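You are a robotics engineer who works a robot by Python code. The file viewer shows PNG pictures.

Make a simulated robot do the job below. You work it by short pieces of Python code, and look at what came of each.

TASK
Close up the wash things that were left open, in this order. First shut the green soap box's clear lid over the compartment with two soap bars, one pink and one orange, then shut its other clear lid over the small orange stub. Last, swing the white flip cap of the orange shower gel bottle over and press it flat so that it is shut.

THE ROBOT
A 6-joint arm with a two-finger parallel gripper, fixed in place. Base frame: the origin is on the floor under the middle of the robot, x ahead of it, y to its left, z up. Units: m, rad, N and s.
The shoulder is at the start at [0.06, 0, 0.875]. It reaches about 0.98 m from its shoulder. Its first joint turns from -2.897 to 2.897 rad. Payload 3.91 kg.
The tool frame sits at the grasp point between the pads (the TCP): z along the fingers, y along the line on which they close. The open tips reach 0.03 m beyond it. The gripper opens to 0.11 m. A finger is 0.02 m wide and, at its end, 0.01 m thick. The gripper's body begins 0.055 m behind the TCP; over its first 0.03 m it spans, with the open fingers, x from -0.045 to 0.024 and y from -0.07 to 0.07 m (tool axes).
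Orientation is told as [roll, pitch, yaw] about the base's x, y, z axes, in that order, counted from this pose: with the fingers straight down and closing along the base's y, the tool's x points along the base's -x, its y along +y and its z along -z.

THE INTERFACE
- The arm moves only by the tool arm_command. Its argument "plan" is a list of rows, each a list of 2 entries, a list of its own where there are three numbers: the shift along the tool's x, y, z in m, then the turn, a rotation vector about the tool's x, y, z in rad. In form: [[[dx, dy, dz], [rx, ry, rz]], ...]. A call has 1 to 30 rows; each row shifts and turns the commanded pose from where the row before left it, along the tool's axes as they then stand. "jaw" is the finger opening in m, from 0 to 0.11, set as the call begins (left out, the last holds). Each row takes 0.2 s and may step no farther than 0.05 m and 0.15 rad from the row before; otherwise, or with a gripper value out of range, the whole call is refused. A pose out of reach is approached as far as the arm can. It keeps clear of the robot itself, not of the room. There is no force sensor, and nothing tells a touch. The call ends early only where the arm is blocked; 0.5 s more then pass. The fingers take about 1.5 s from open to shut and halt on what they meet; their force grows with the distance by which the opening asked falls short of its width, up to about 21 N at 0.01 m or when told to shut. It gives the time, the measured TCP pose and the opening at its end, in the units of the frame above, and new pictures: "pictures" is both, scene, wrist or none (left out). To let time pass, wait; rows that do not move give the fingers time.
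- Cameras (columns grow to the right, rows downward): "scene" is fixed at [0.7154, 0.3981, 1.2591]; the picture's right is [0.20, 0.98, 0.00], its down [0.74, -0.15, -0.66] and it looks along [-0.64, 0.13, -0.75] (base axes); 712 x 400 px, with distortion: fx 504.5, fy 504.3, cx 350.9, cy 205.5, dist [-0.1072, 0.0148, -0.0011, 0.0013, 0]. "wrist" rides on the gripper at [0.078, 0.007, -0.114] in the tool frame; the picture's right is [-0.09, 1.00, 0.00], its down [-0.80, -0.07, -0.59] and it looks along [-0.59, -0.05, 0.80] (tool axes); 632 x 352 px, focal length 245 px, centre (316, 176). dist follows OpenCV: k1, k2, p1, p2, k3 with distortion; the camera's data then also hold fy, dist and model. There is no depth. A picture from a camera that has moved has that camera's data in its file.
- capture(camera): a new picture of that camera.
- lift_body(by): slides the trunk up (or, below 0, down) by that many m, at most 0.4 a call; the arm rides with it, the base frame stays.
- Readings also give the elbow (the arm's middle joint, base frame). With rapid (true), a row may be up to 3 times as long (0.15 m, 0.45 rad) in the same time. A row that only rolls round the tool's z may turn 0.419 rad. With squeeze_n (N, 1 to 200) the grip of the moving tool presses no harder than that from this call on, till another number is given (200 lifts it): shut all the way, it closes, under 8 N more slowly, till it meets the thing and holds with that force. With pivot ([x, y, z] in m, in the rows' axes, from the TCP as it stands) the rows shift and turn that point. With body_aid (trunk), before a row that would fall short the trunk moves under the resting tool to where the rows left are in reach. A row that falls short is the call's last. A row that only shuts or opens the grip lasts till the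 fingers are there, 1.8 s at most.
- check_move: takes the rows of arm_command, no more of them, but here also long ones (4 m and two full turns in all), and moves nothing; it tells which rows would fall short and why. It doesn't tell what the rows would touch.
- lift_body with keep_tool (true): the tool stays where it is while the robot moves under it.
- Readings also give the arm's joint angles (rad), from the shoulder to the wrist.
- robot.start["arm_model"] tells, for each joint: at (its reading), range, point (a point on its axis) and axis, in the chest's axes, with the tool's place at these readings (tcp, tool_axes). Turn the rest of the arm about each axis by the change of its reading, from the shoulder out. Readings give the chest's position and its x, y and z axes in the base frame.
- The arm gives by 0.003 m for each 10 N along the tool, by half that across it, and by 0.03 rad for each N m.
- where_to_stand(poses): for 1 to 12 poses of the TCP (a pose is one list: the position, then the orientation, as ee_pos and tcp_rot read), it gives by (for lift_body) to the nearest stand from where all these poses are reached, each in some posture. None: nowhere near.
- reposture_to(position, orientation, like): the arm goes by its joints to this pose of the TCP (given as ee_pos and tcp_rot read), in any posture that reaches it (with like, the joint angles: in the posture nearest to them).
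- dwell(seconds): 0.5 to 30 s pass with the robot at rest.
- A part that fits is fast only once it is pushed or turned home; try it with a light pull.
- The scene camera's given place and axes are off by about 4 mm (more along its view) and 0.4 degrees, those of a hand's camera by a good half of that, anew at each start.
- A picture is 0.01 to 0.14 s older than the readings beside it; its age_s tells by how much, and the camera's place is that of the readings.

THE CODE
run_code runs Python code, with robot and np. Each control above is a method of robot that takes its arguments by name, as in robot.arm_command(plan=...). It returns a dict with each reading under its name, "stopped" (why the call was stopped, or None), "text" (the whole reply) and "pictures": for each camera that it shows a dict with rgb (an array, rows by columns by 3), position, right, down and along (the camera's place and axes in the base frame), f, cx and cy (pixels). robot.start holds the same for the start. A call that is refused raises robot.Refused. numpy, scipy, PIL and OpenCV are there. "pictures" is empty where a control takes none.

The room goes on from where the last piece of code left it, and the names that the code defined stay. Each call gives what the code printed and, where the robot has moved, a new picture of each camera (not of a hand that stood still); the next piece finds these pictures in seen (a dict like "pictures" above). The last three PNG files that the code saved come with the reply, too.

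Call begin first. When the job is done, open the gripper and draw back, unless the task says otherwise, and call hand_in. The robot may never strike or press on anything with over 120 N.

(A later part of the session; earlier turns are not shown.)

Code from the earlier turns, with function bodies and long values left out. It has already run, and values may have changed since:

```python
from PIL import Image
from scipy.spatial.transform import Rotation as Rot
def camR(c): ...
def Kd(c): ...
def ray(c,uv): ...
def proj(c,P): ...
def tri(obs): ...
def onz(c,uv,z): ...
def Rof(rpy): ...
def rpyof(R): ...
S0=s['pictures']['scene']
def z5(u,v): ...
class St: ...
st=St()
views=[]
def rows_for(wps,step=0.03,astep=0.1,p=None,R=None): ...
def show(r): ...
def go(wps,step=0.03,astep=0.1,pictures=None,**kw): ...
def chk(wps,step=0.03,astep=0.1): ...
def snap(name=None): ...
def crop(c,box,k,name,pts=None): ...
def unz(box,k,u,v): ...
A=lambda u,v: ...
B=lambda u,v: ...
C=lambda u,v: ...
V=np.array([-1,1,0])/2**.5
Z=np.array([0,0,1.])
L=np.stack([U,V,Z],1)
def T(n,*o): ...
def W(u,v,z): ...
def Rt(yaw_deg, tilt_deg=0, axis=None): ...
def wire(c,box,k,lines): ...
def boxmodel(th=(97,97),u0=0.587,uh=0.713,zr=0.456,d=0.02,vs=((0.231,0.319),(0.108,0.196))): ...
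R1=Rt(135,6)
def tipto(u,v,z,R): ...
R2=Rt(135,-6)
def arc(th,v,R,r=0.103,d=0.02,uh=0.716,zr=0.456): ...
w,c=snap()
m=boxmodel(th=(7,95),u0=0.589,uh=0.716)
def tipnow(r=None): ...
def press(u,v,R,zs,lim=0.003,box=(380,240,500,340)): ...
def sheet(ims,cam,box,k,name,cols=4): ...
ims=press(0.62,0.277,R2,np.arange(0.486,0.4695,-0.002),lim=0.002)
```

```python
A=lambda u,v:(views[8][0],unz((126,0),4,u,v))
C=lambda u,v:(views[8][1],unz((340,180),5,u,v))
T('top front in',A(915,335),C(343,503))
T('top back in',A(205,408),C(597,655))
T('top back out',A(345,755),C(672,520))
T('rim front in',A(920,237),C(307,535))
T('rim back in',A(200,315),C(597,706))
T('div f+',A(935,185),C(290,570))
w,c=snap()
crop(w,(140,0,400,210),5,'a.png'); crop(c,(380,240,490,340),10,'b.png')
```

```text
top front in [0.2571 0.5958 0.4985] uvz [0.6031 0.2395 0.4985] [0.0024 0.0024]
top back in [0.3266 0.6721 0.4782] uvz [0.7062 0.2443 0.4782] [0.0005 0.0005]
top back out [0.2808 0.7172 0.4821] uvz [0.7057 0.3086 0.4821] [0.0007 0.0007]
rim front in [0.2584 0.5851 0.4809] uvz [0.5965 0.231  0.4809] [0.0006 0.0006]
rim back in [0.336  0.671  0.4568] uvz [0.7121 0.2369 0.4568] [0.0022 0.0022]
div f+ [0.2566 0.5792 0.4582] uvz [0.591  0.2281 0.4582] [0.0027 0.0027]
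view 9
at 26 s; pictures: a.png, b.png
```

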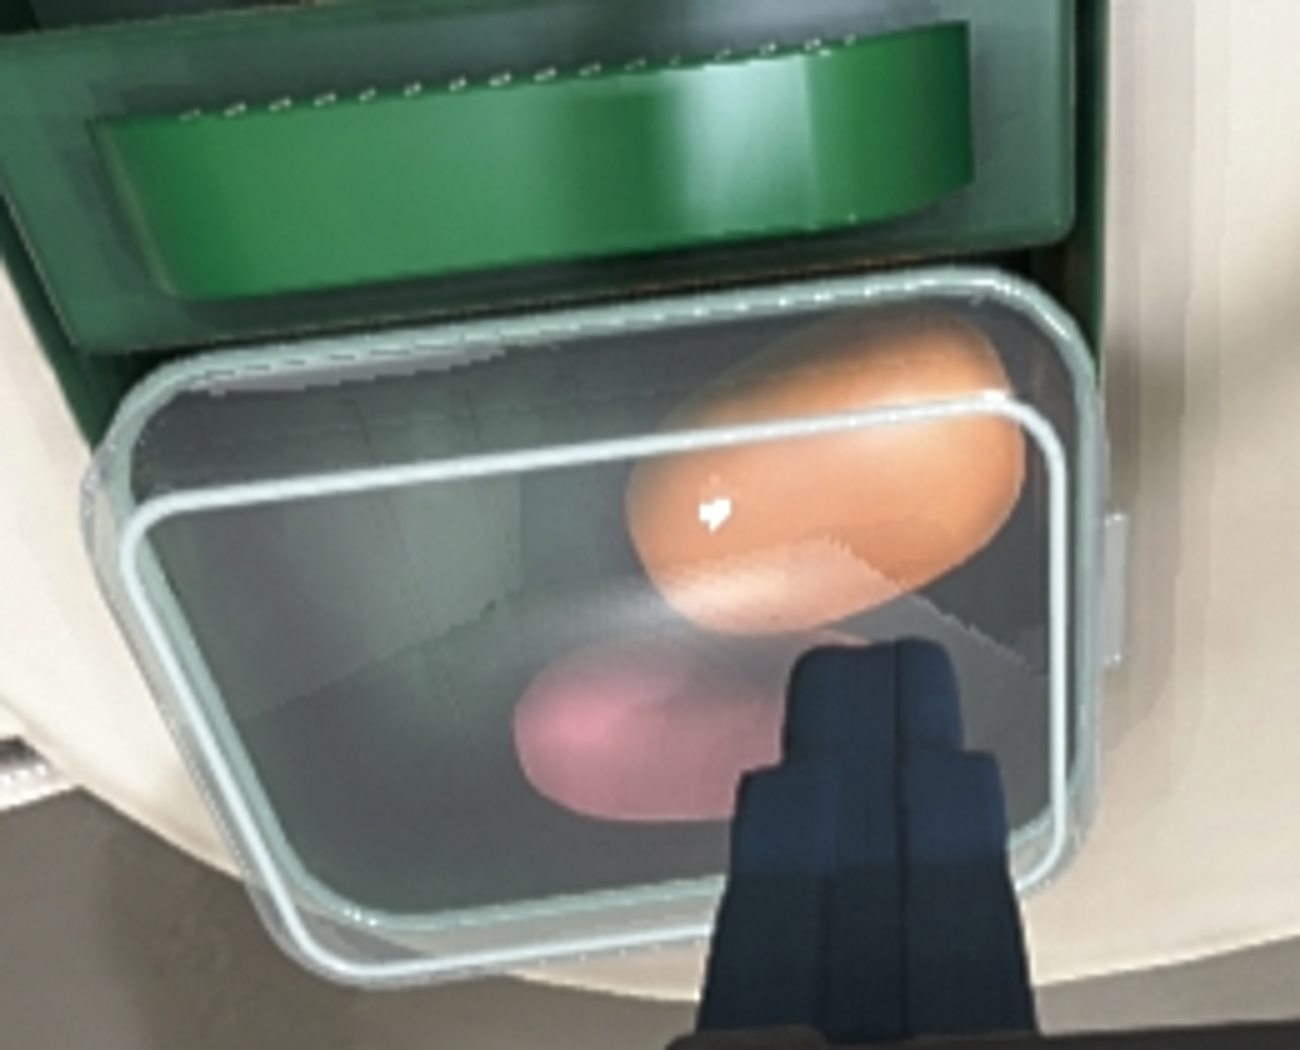

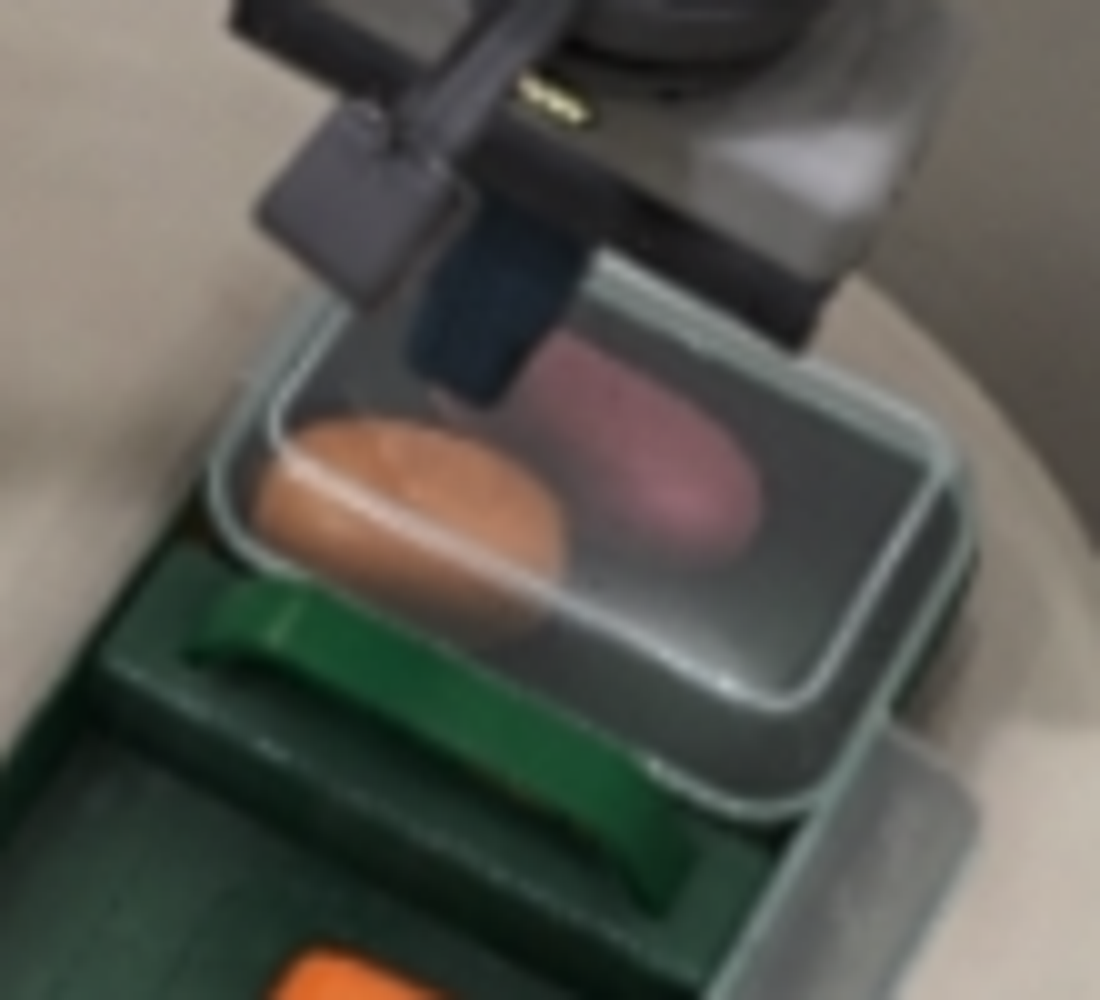

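```python
ims=press(0.62,0.277,R2,[0.4805,0.479,0.4775],lim=0.0035)
sheet(ims,'wrist',(290,40,390,190),4,'a.png',3)
sheet(ims,'scene',(385,255,455,325),6,'b.png',3)
```

```text
0.4805 [0.6208 0.2767 0.485 ] 0.0045 [0.1, -0.001, 2.356] None
0.479 [0.6208 0.2766 0.4849] 0.0059 [0.098, -0.002, 2.356] None
0.4775 [0.6209 0.2766 0.4848] 0.0073 [0.096, -0.002, 2.356] None
at 27 s; pictures: scene, wrist, a.png, b.png
```

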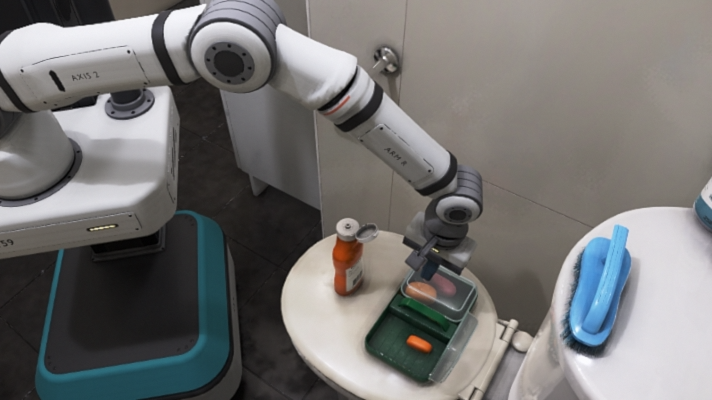

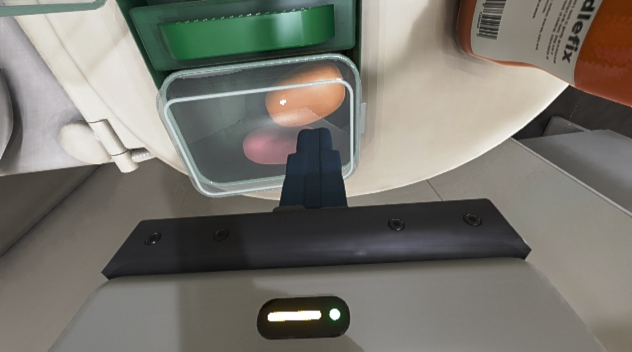

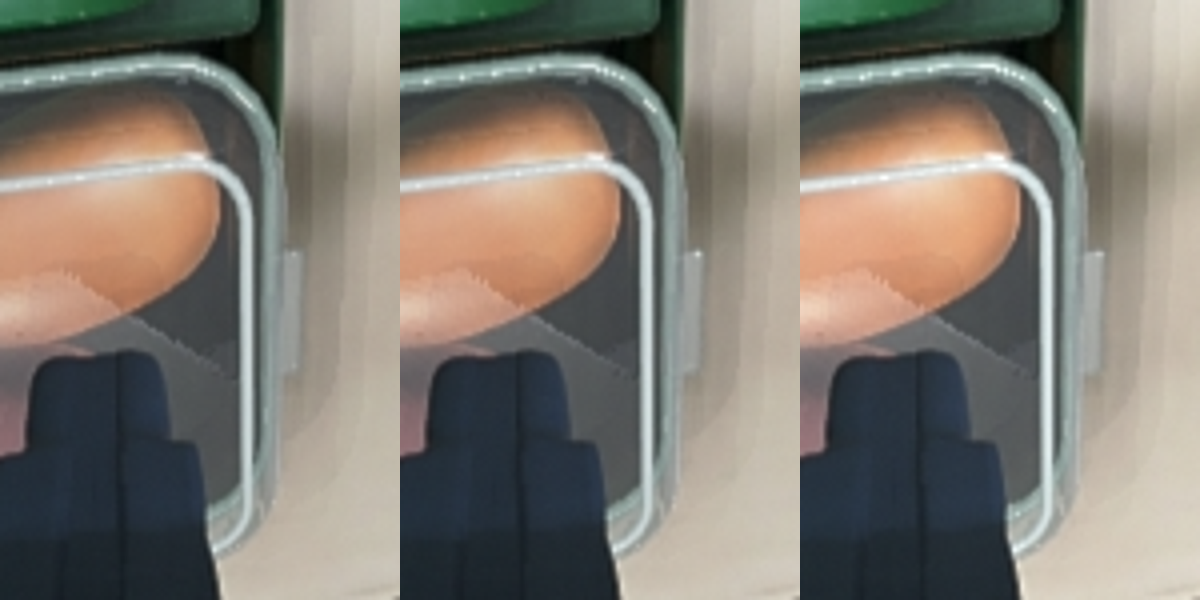

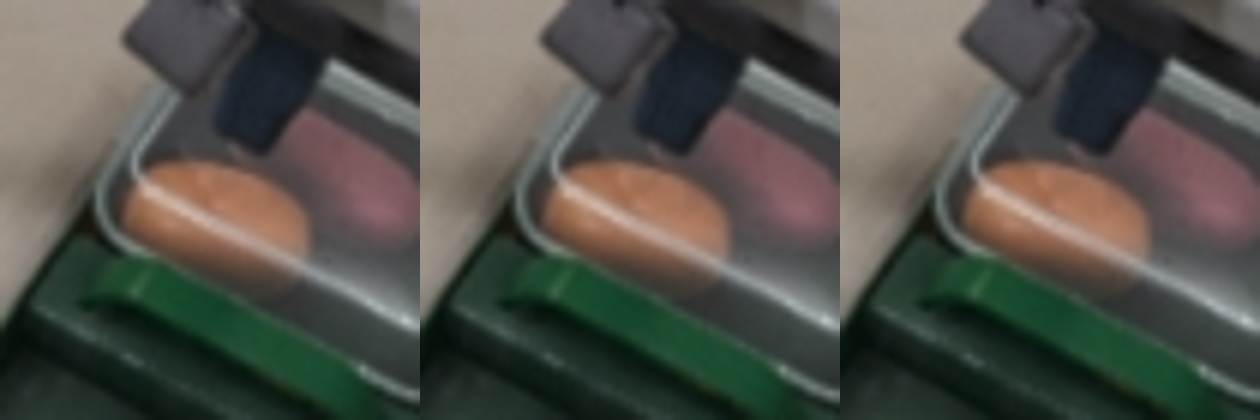

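```python
r=go([tipto(0.62,0.277,0.50,R2)],step=0.008); w,c=snap()
crop(c,(380,240,490,340),8,'a.png')
r=go([tipto(0.68,0.277,0.495,R2)],step=0.015)
ims=press(0.68,0.277,R2,np.arange(0.489,0.474,-0.0015),lim=0.0022)
r=go([tipto(0.68,0.277,0.50,R2)],step=0.008)
```

```text
t 28.4 pos [0.246, 0.6346, 0.5301] rot [0.099, -0.002, 2.356] w 0.0 stop None q [-1.272, 1.241, 0.0, 1.117, 0.063, 0.873, -1.126] elb [0.1726, 0.3757, 0.9674] err [ 0.0012 -0.0019  0.0003]
view 10
t 29.8 pos [0.2872, 0.6767, 0.5251] rot [0.101, -0.002, 2.356] w 0.0 stop None q [-1.232, 1.415, 0.0, 0.731, 0.051, 1.086, -1.148] elb [0.1945, 0.3808, 0.8985] err [ 0.     -0.0022  0.0003]
0.489 [0.6795 0.2758 0.4894] 0.0004 [0.101, -0.002, 2.356] None
0.4875 [0.6794 0.2763 0.4874] -0.0001 [0.101, -0.002, 2.356] None
0.486 [0.6797 0.276  0.4878] 0.0018 [0.099, -0.002, 2.356] None
0.4845 [0.6795 0.2766 0.4857] 0.0012 [0.099, -0.002, 2.356] None
0.483 [0.6796 0.2766 0.4853] 0.0023 [0.099, -0.002, 2.356] None
t 33.6 pos [0.2861, 0.6766, 0.5303] rot [0.099, -0.002, 2.356] w 0.0 stop None q [-1.234, 1.407, 0.0, 0.738, 0.051, 1.087, -1.147] elb [0.1912, 0.379, 0.905] err [-0.0011 -0.0023  0.0005]
at 34 s; pictures: scene, wrist, a.png
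```

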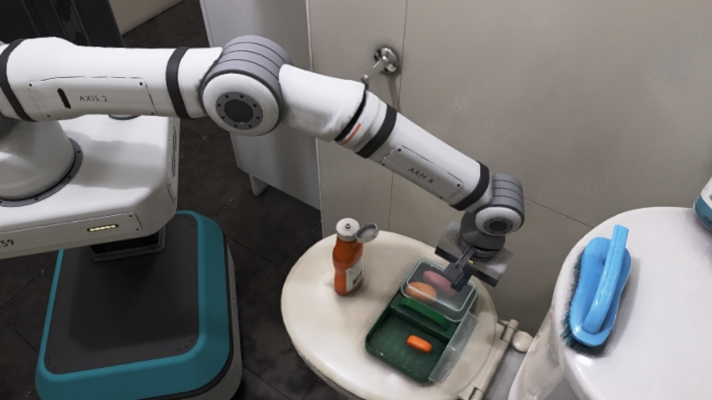

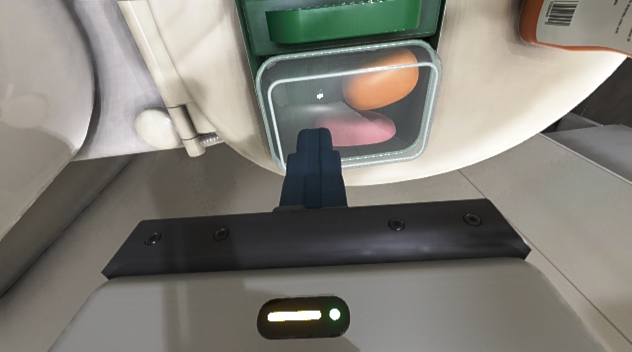

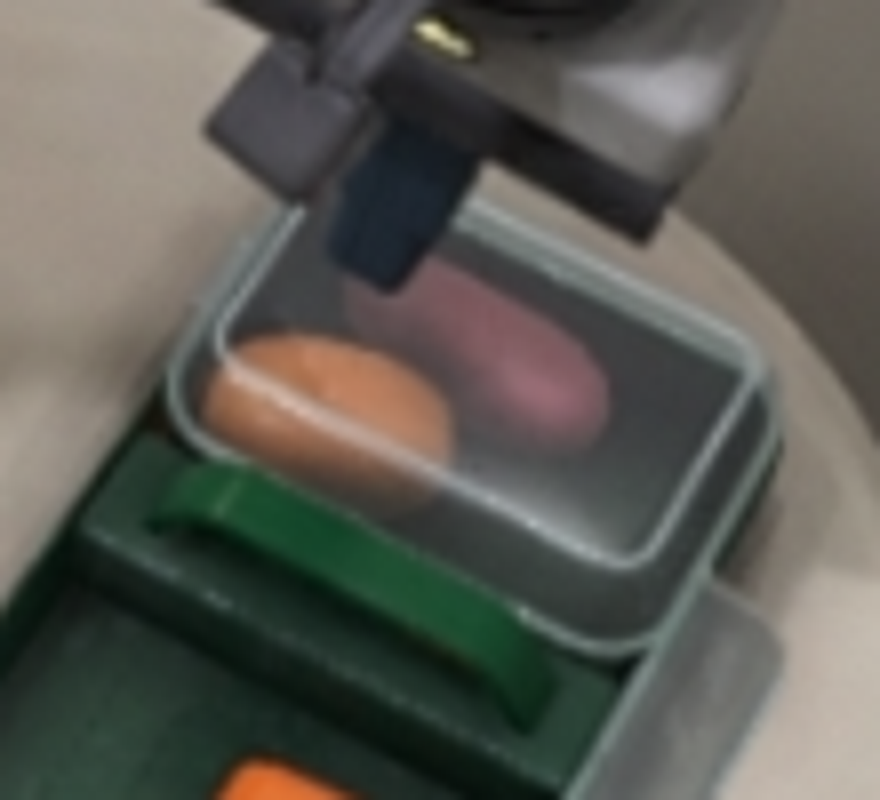

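```python
r=go([tipto(0.68,0.277,0.487,R2)],step=0.005)
ims=press(0.68,0.277,R2,np.arange(0.484,0.474,-0.0015),lim=0.003)
r=go([tipto(0.68,0.277,0.50,R2),tipto(0.66,0.277,0.56,R2)],step=0.015)
w,c=snap()
crop(w,(190,0,450,190),5,'a.png');crop(c,(380,240,490,340),10,'b.png')
```

```text
t 34.6 pos [0.2876, 0.6779, 0.5162] rot [0.099, -0.002, 2.356] w 0.0 stop None q [-1.236, 1.443, 0.0, 0.698, 0.051, 1.089, -1.147] elb [0.1887, 0.3767, 0.8892] err [ 0.0004 -0.001  -0.0006]
0.484 [0.6806 0.2761 0.486 ] 0.002 [0.099, -0.004, 2.356] None
0.4825 [0.6806 0.2761 0.4857] 0.0032 [0.097, -0.005, 2.354] None
0.481 [0.6808 0.2762 0.4856] 0.0046 [0.097, -0.006, 2.354] None
0.4795 [0.6811 0.2762 0.4855] 0.006 [0.097, -0.006, 2.354] None
t 38.3 pos [0.2734, 0.6646, 0.5907] rot [0.099, -0.002, 2.357] w 0.0 stop None q [-1.246, 1.225, 0.0, 0.951, 0.052, 1.052, -1.138] elb [0.1854, 0.3678, 0.9763] err [ 0.0004 -0.0002  0.0009]
view 11
at 38 s; pictures: scene, wrist, a.png, b.png
```

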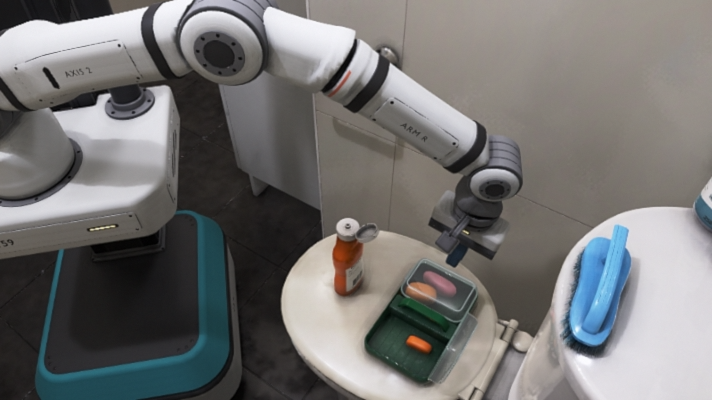

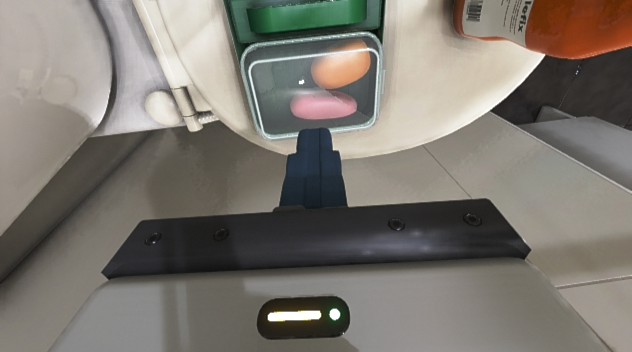

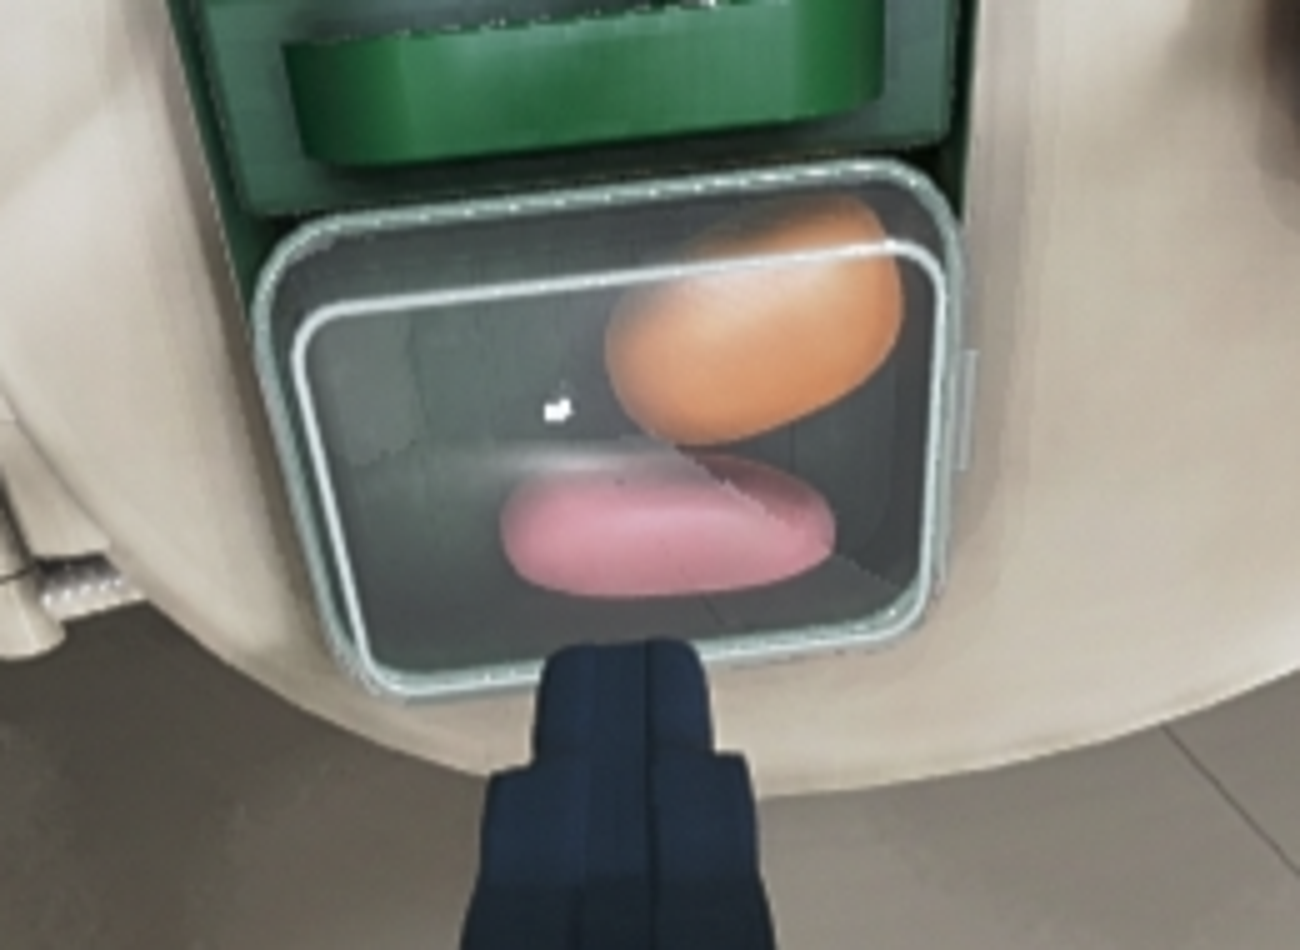

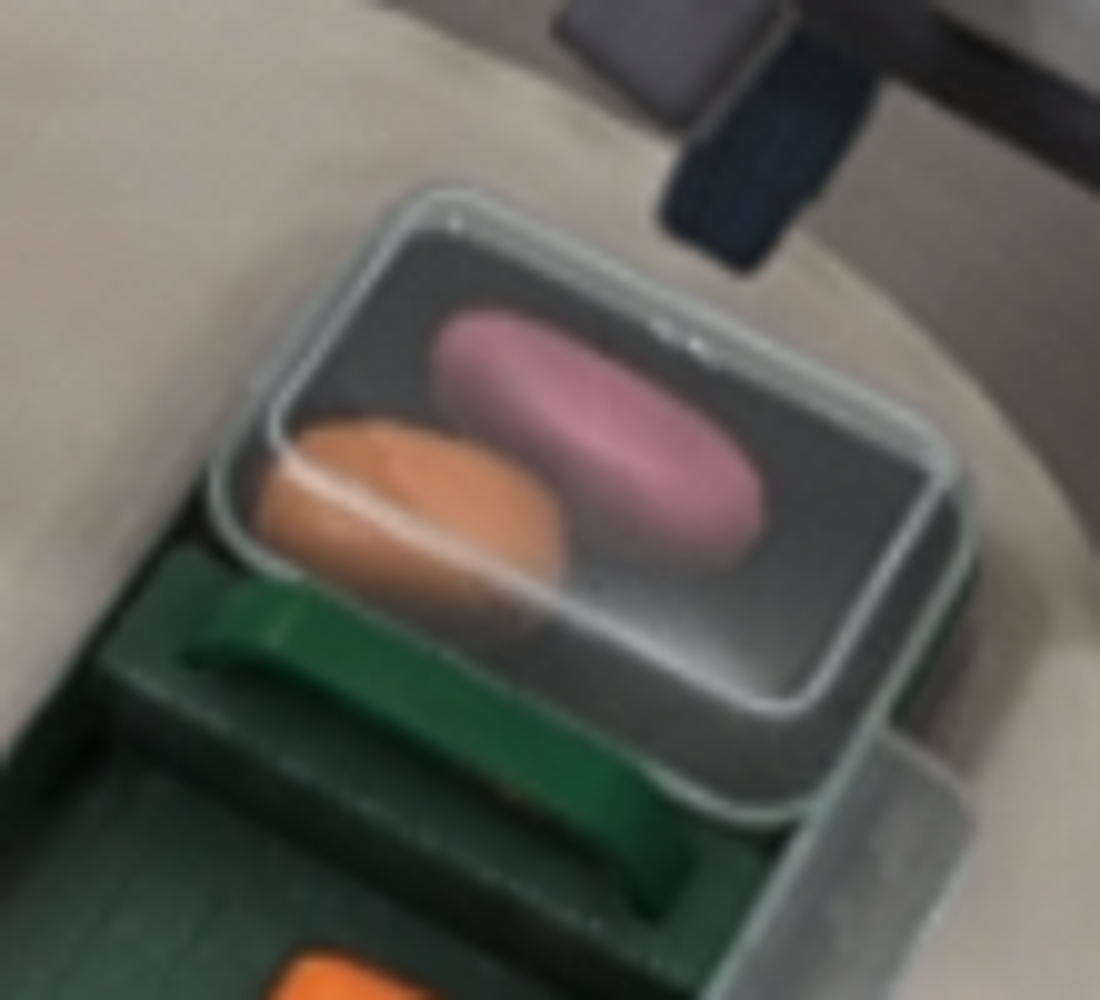

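```python
v2=0.15
r=go([tipto(0.68,0.27,0.625,R1)],step=0.02)
wps=[tipto(0.727,v2,0.625,R1),tipto(0.729,v2,0.605,R1)]
chk(wps+[tipto(0.729,v2,0.55,R1)])
r=go(wps,jaw=0.06,step=0.02); w,c=snap()
m=boxmodel(th=(0,95),u0=0.589,uh=0.716,zr=0.459)
Image.fromarray(wire(w,(166,0,466,220),4,m)).save('a.png')
crop(c,(380,180,600,400),4,'b.png')
```

```text
t 39.6 pos [0.2875, 0.6673, 0.6547] rot [-0.108, 0.0, 2.356] w 0.0 stop None q [-1.257, 1.04, 0.0, 1.157, -0.065, 0.848, -1.058] elb [0.1753, 0.3466, 1.0456] err [-0.0002 -0.0022 -0.0001]
every row is in reach
t 41.7 pos [0.4076, 0.618, 0.6366] rot [-0.106, -0.002, 2.354] w 0.0599 stop None q [-1.066, 1.075, 0.0, 1.143, -0.038, 0.82, -1.262] elb [0.2407, 0.3216, 1.0332] err [ 0.0004 -0.0013  0.0018]
view 12
at 42 s; pictures: scene, wrist, a.png, b.png
```

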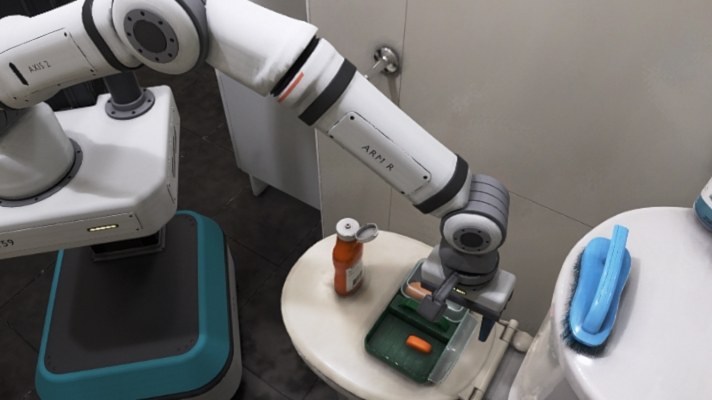

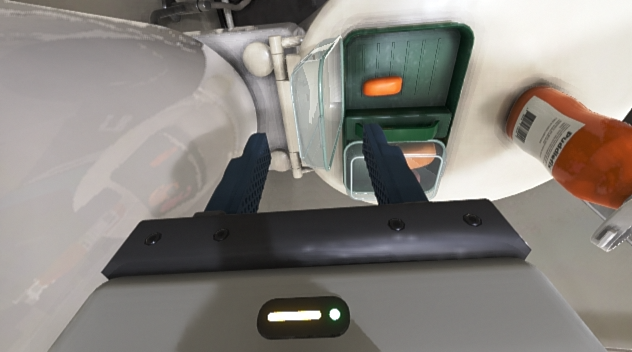

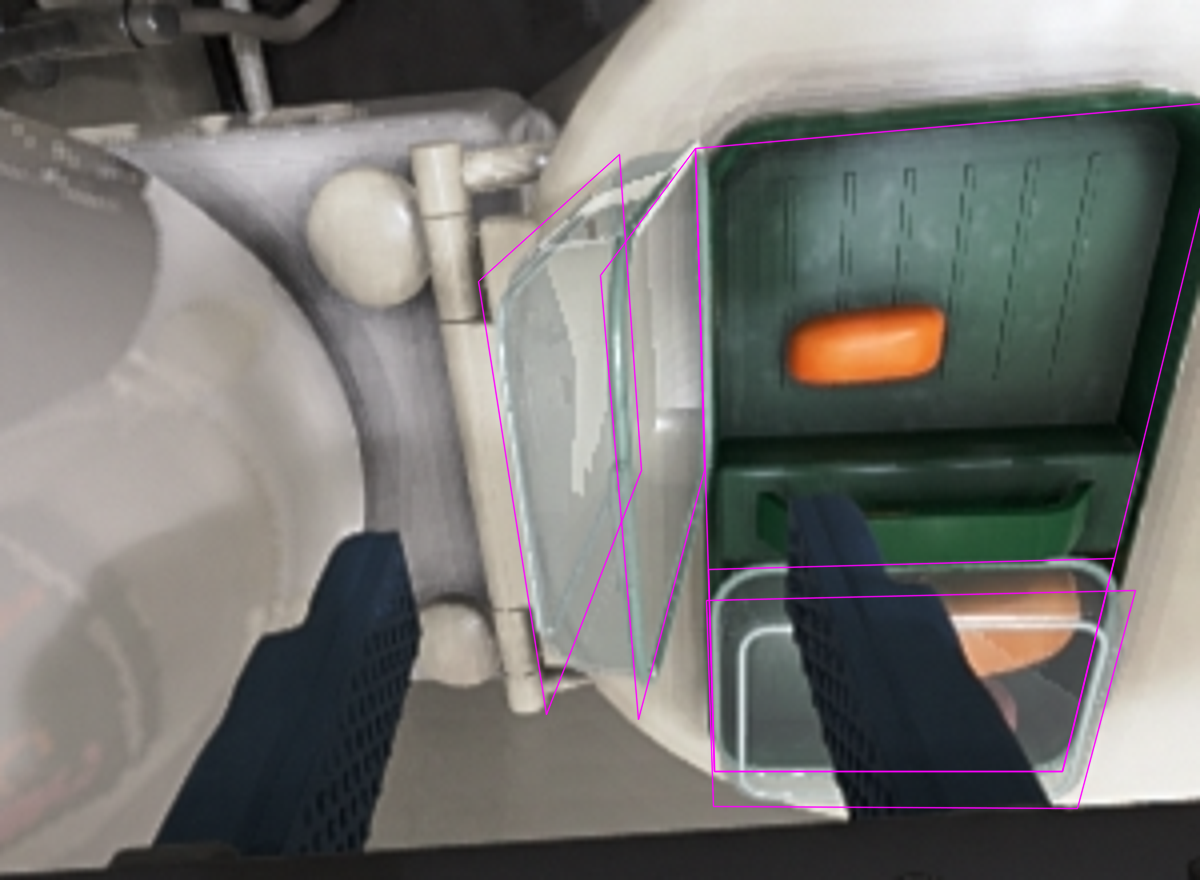

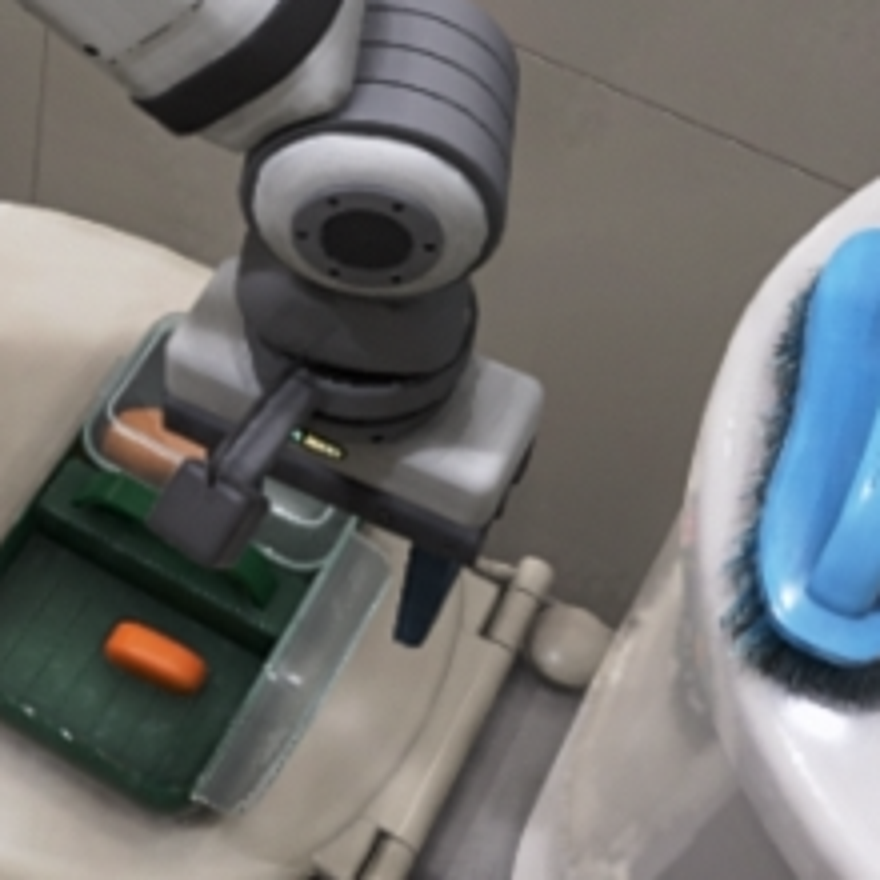

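```python
r=go([tipto(0.729,v2,0.546,R1)],step=0.015)
r=go([tipto(0.68,v2,0.543,R1),tipto(0.642,v2,0.541,R1)],step=0.006)
r=go([tipto(0.647,v2,0.552,R1),tipto(0.66,v2,0.60,R2)],step=0.015)
r=go([(st.p,None)],jaw=0.0); robot.dwell(seconds=0.5)
w,c=snap(); m=boxmodel(th=(0,49),u0=0.589,uh=0.716,zr=0.459)
Image.fromarray(wire(w,(166,0,466,220),4,m)).save('a.png')
```

```text
t 43.1 pos [0.4074, 0.6182, 0.5758] rot [-0.106, -0.002, 2.354] w 0.0599 stop None q [-1.068, 1.175, 0.0, 1.11, -0.042, 0.754, -1.257] elb [0.2452, 0.3368, 0.9938] err [ 0.0002 -0.0011 -0.    ]
t 46.7 pos [0.3453, 0.5572, 0.5719] rot [-0.11, -0.002, 2.354] w 0.0599 stop None q [-1.107, 1.012, 0.0, 1.508, -0.066, 0.52, -1.19] elb [0.2207, 0.3196, 1.0542] err [-0.0004 -0.0006  0.0011]
t 48.2 pos [0.3609, 0.5742, 0.6297] rot [0.099, 0.001, 2.353] w 0.0599 stop None q [-1.079, 1.033, 0.0, 1.25, 0.035, 0.955, -1.299] elb [0.2293, 0.3201, 1.0463] err [-0.0019 -0.0008 -0.0001]
t 49.3 pos [0.3608, 0.5744, 0.6294] rot [0.101, 0.001, 2.355] w 0.0 stop None q [-1.079, 1.035, 0.0, 1.248, 0.035, 0.956, -1.299] elb [0.2293, 0.3201, 1.0463] err [-0.002  -0.0006 -0.0004]
view 13
at 50 s; pictures: scene, wrist, a.png
```

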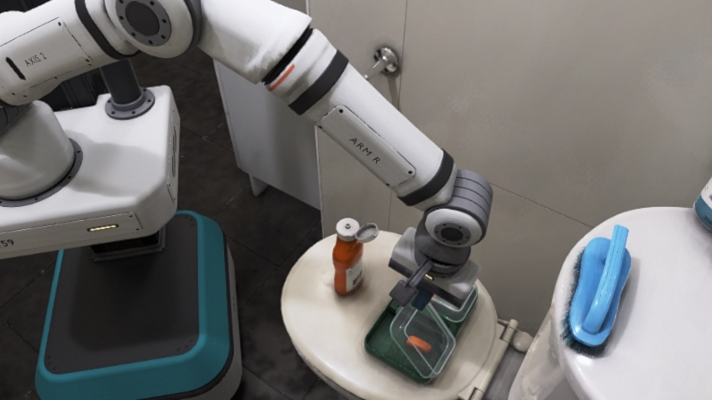

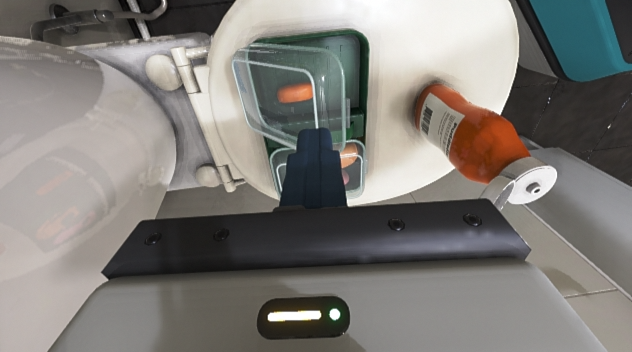

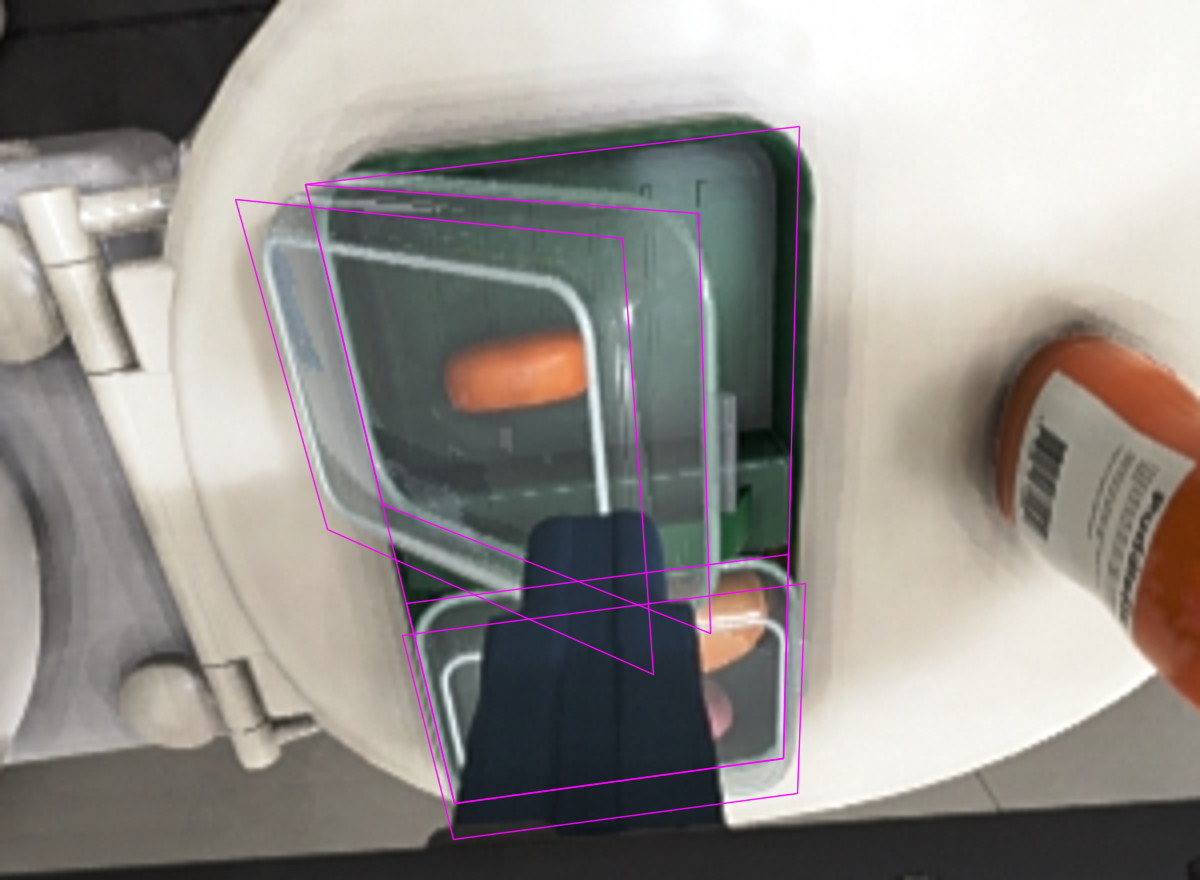

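```python
r=go([arc(58,v2,R2,r=0.11,d=0.023,zr=0.46)],step=0.015)
r=go([arc(t,v2,R2,d=0.023,zr=0.46) for t in np.arange(52,3,-3)],step=0.01)
ims=press(0.622,v2,R2,np.arange(0.487,0.476,-0.002),lim=0.006)
sheet(ims,'wrist',(290,40,390,190),3,'a.png',6)
r=go([tipto(0.622,v2,0.50,R2)],step=0.008)
r=go([tipto(0.68,v2,0.495,R2),tipto(0.68,v2,0.488,R2)],step=0.015)
ims=press(0.68,v2,R2,[0.484,0.482,0.4805],lim=0.004)
r=go([tipto(0.68,v2,0.50,R2),tipto(0.66,v2,0.57,R2)],step=0.015)
w,c=snap()
crop(w,(190,0,450,210),5,'b.png')
```

```text
t 51.0 pos [0.3818, 0.5918, 0.5958] rot [0.101, 0.001, 2.353] w 0.0 stop None q [-1.066, 1.155, 0.0, 1.089, 0.033, 0.993, -1.309] elb [0.2438, 0.3323, 1.0015] err [ 0.0004 -0.0017  0.0005]
t 55.1 pos [0.3397, 0.5484, 0.5198] rot [0.101, 0.001, 2.353] w 0.0 stop None q [-1.091, 1.166, 0.0, 1.33, 0.044, 0.744, -1.299] elb [0.238, 0.3392, 0.9975] err [ 0.0024 -0.001  -0.0002]
0.487 [0.6226 0.1502 0.4874] 0.0004 [0.101, 0.001, 2.353] None
0.485 [0.6231 0.1504 0.4853] 0.0003 [0.101, 0.001, 2.355] None
0.483 [0.623  0.1492 0.4844] 0.0014 [0.101, 0.001, 2.355] None
0.481 [0.623  0.1492 0.4841] 0.0031 [0.101, 0.001, 2.355] None
0.479 [0.6232 0.1492 0.4839] 0.0049 [0.099, 0.003, 2.355] None
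0.477 [0.6232 0.1492 0.4838] 0.0068 [0.099, 0.003, 2.355] None
t 59.2 pos [0.3366, 0.5482, 0.5306] rot [0.101, 0.001, 2.353] w 0.0 stop None q [-1.093, 1.141, 0.0, 1.353, 0.045, 0.744, -1.297] elb [0.2359, 0.3361, 1.008] err [0.0006 0.0001 0.0008]
t 60.7 pos [0.3776, 0.5888, 0.5184] rot [0.101, 0.001, 2.355] w 0.0 stop None q [-1.068, 1.292, 0.0, 1.037, 0.035, 0.911, -1.311] elb [0.2495, 0.3454, 0.9491] err [ 0.0006 -0.0003  0.0006]
0.484 [0.6809 0.1495 0.4846] 0.0006 [0.099, 0.001, 2.355] None
0.482 [0.6815 0.1498 0.4858] 0.0038 [0.099, 0.003, 2.355] None
0.4805 [0.6815 0.1498 0.4858] 0.0053 [0.097, 0.0, 2.355] None
t 64.1 pos [0.3626, 0.5738, 0.6012] rot [0.098, 0.001, 2.356] w 0.0 stop None q [-1.077, 1.084, 0.0, 1.232, 0.035, 0.922, -1.302] elb [0.2386, 0.3268, 1.0284] err [-0.0002 -0.0012  0.0014]
view 14
at 64 s; pictures: scene, wrist, a.png, b.png
```

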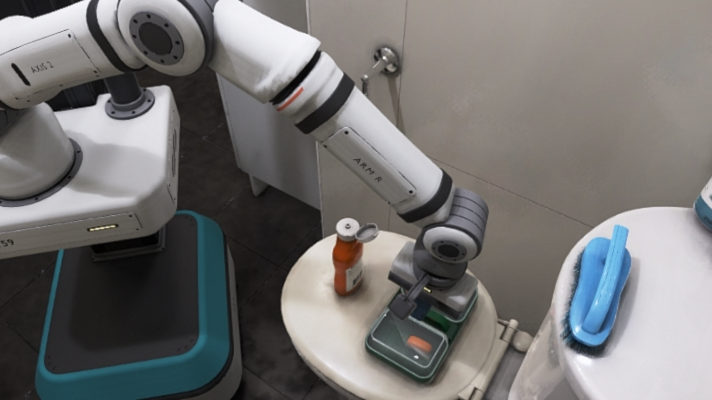

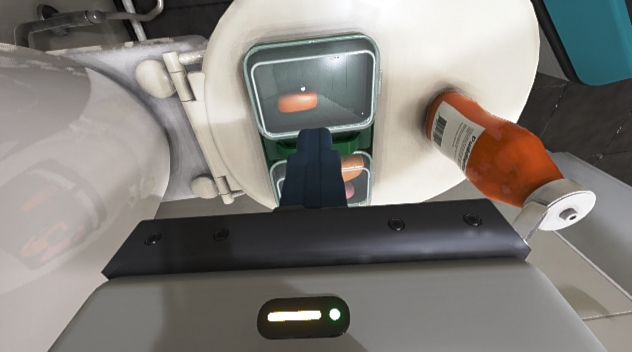

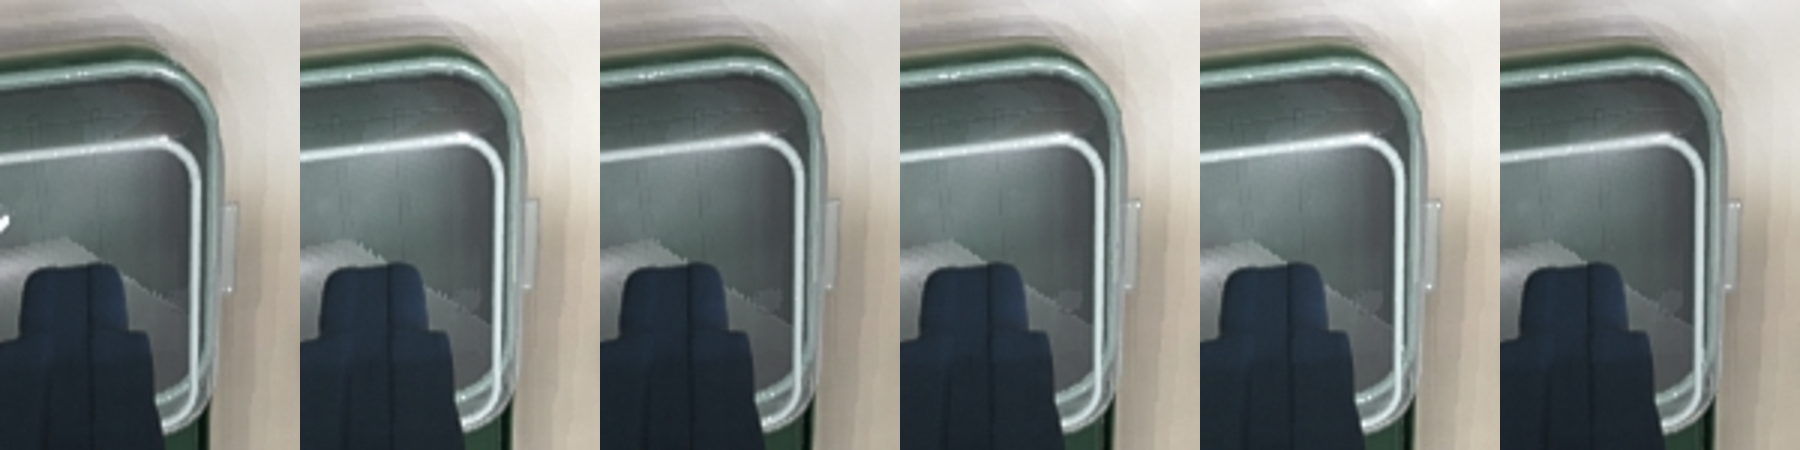

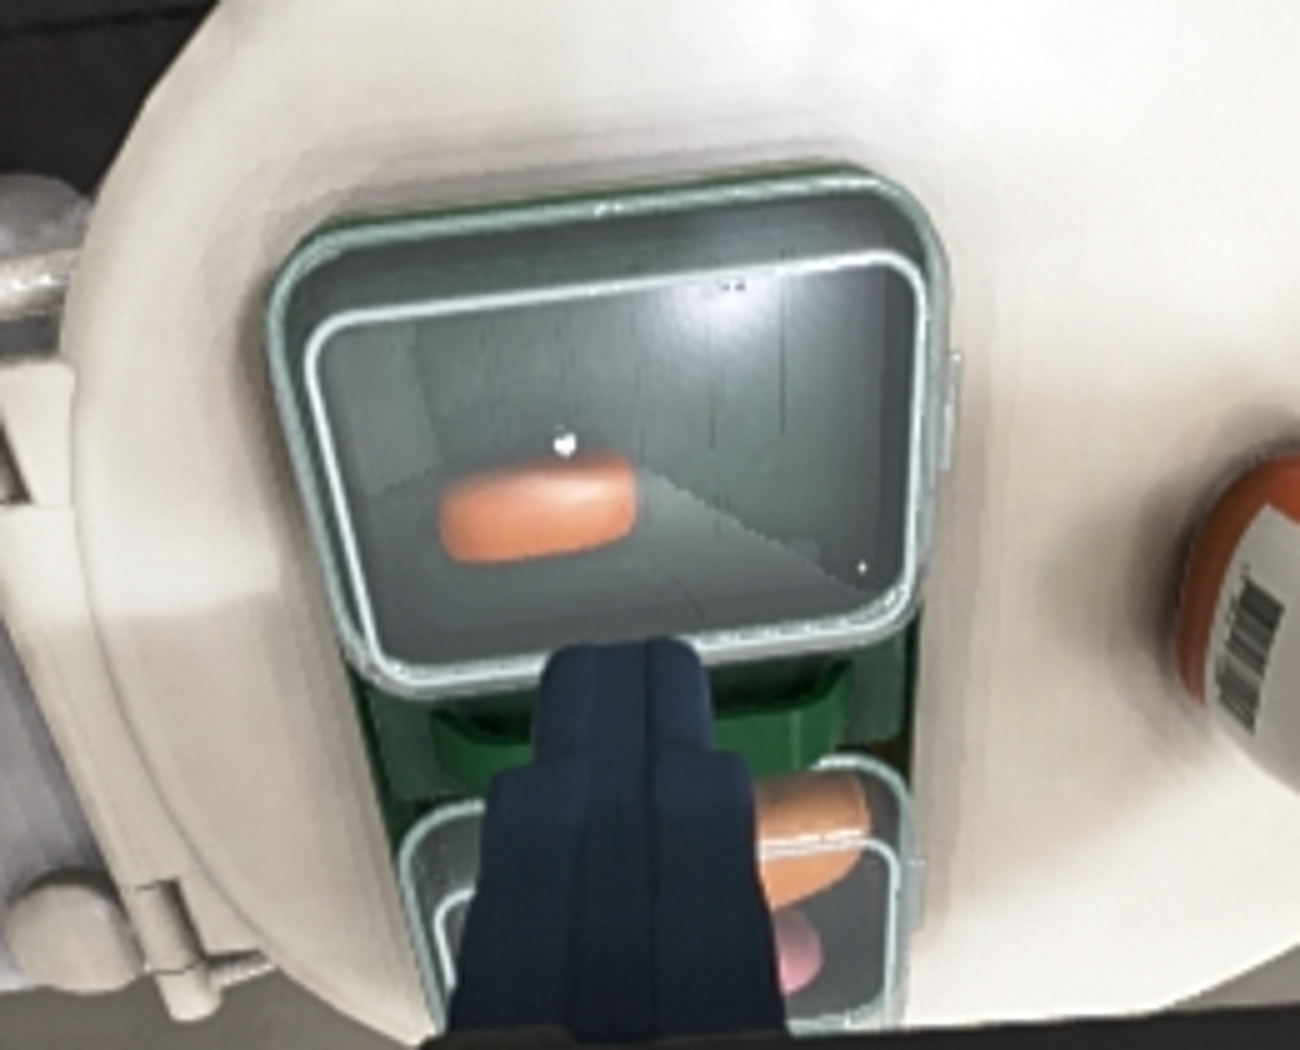

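```python
for i,uv in [(0,(205,128)),(0,(80,50)),(0,(280,170)),(1,(95,5)),(1,(145,110)),(2,(92,22)),(2,(108,45)),(2,(160,140))]:
    print(i,uv,onz(views[i][0],uv,0)@L)
print('holder',[ (onz(S0,(302,77),z)@L).round(3) for z in (0.72,0.76,0.8)])
def Rside(pitch,yaw=0):
    # fingers along +V, pitched down by pitch; camera on top
    p=np.radians(pitch); z=V*np.cos(p)-Z*np.sin(p); x=Z*np.cos(p)+V*np.sin(p)
    R=np.stack([x,np.cross(z,x),z],1)
    return Rot.from_rotvec(Z*np.radians(yaw)).as_matrix()@R
print(Rside(90)-Rt(135), Rside(15)[:,1]@L)
```

```text
0 (205, 128) [ 0.4261 -0.4008  0.    ]
0 (80, 50) [-0.0217 -0.4042  0.    ]
0 (280, 170) [ 0.7793 -0.3758  0.    ]
1 (95, 5) [ 0.4791 -0.3971 -0.    ]
1 (145, 110) [ 0.7828 -0.4095  0.    ]
2 (92, 22) [ 0.4217 -0.4146  0.    ]
2 (108, 45) [ 0.4807 -0.404   0.    ]
2 (160, 140) [ 0.7981 -0.3983 -0.    ]
holder [array([0.282, 0.383, 0.72 ]), array([0.32 , 0.338, 0.76 ]), array([0.357, 0.293, 0.8  ])]
[[-1.4142  1.4142 -0.    ]
 [ 1.4142  1.4142  0.    ]
 [ 0.      0.      0.    ]] [1. 0. 0.]
at 64 s; pictures: none, as the robot has not moved
```

```python
def Rs(pitch):
    p=np.radians(pitch); z=V*np.cos(p)-Z*np.sin(p); x=-(Z*np.cos(p)+V*np.sin(p))
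    return np.stack([x,np.cross(z,x),z],1)
print(np.abs(Rs(90)-Rt(135)).max())
R3=Rs(20)
wps=[tipto(0.62,0.12,0.66,Rs(90)),tipto(0.56,0.14,0.67,R3),tipto(0.53,0.18,0.66,R3)]
chk(wps+[tipto(0.55,0.22,0.58,R3),tipto(0.49,0.22,0.62,R3)])
```

```text
2.220446049250313e-16
every row is in reach
at 64 s; pictures: scene, wrist
```

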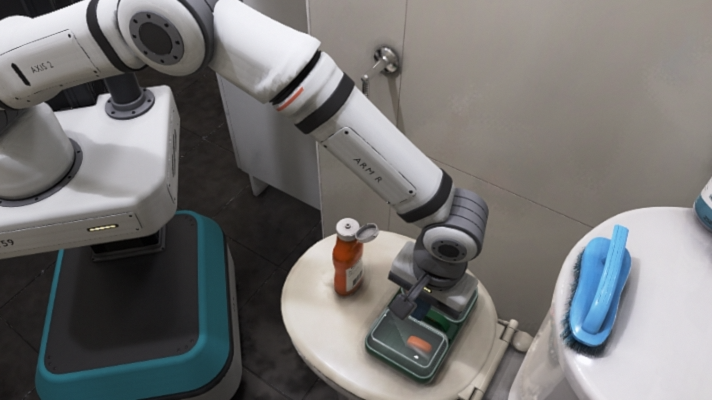

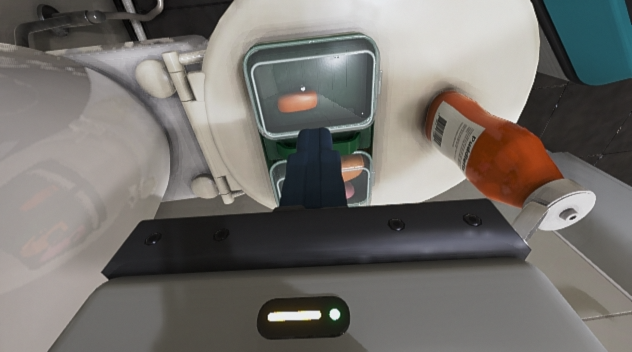

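```python
r=go(wps,step=0.025,astep=0.08); w,c=snap()
crop(w,(200,0,480,200),5,'a.png')
```

```text
t 69.3 pos [0.2667, 0.4823, 0.6708] rot [-0.007, -1.22, 2.358] w 0.0 stop None q [-0.791, 0.93, 0.0, 1.92, 1.477, 1.232, -2.834] elb [0.302, 0.2423, 1.0845] err [-0.0007  0.0002  0.0005]
view 15
at 69 s; pictures: scene, wrist, a.png
```

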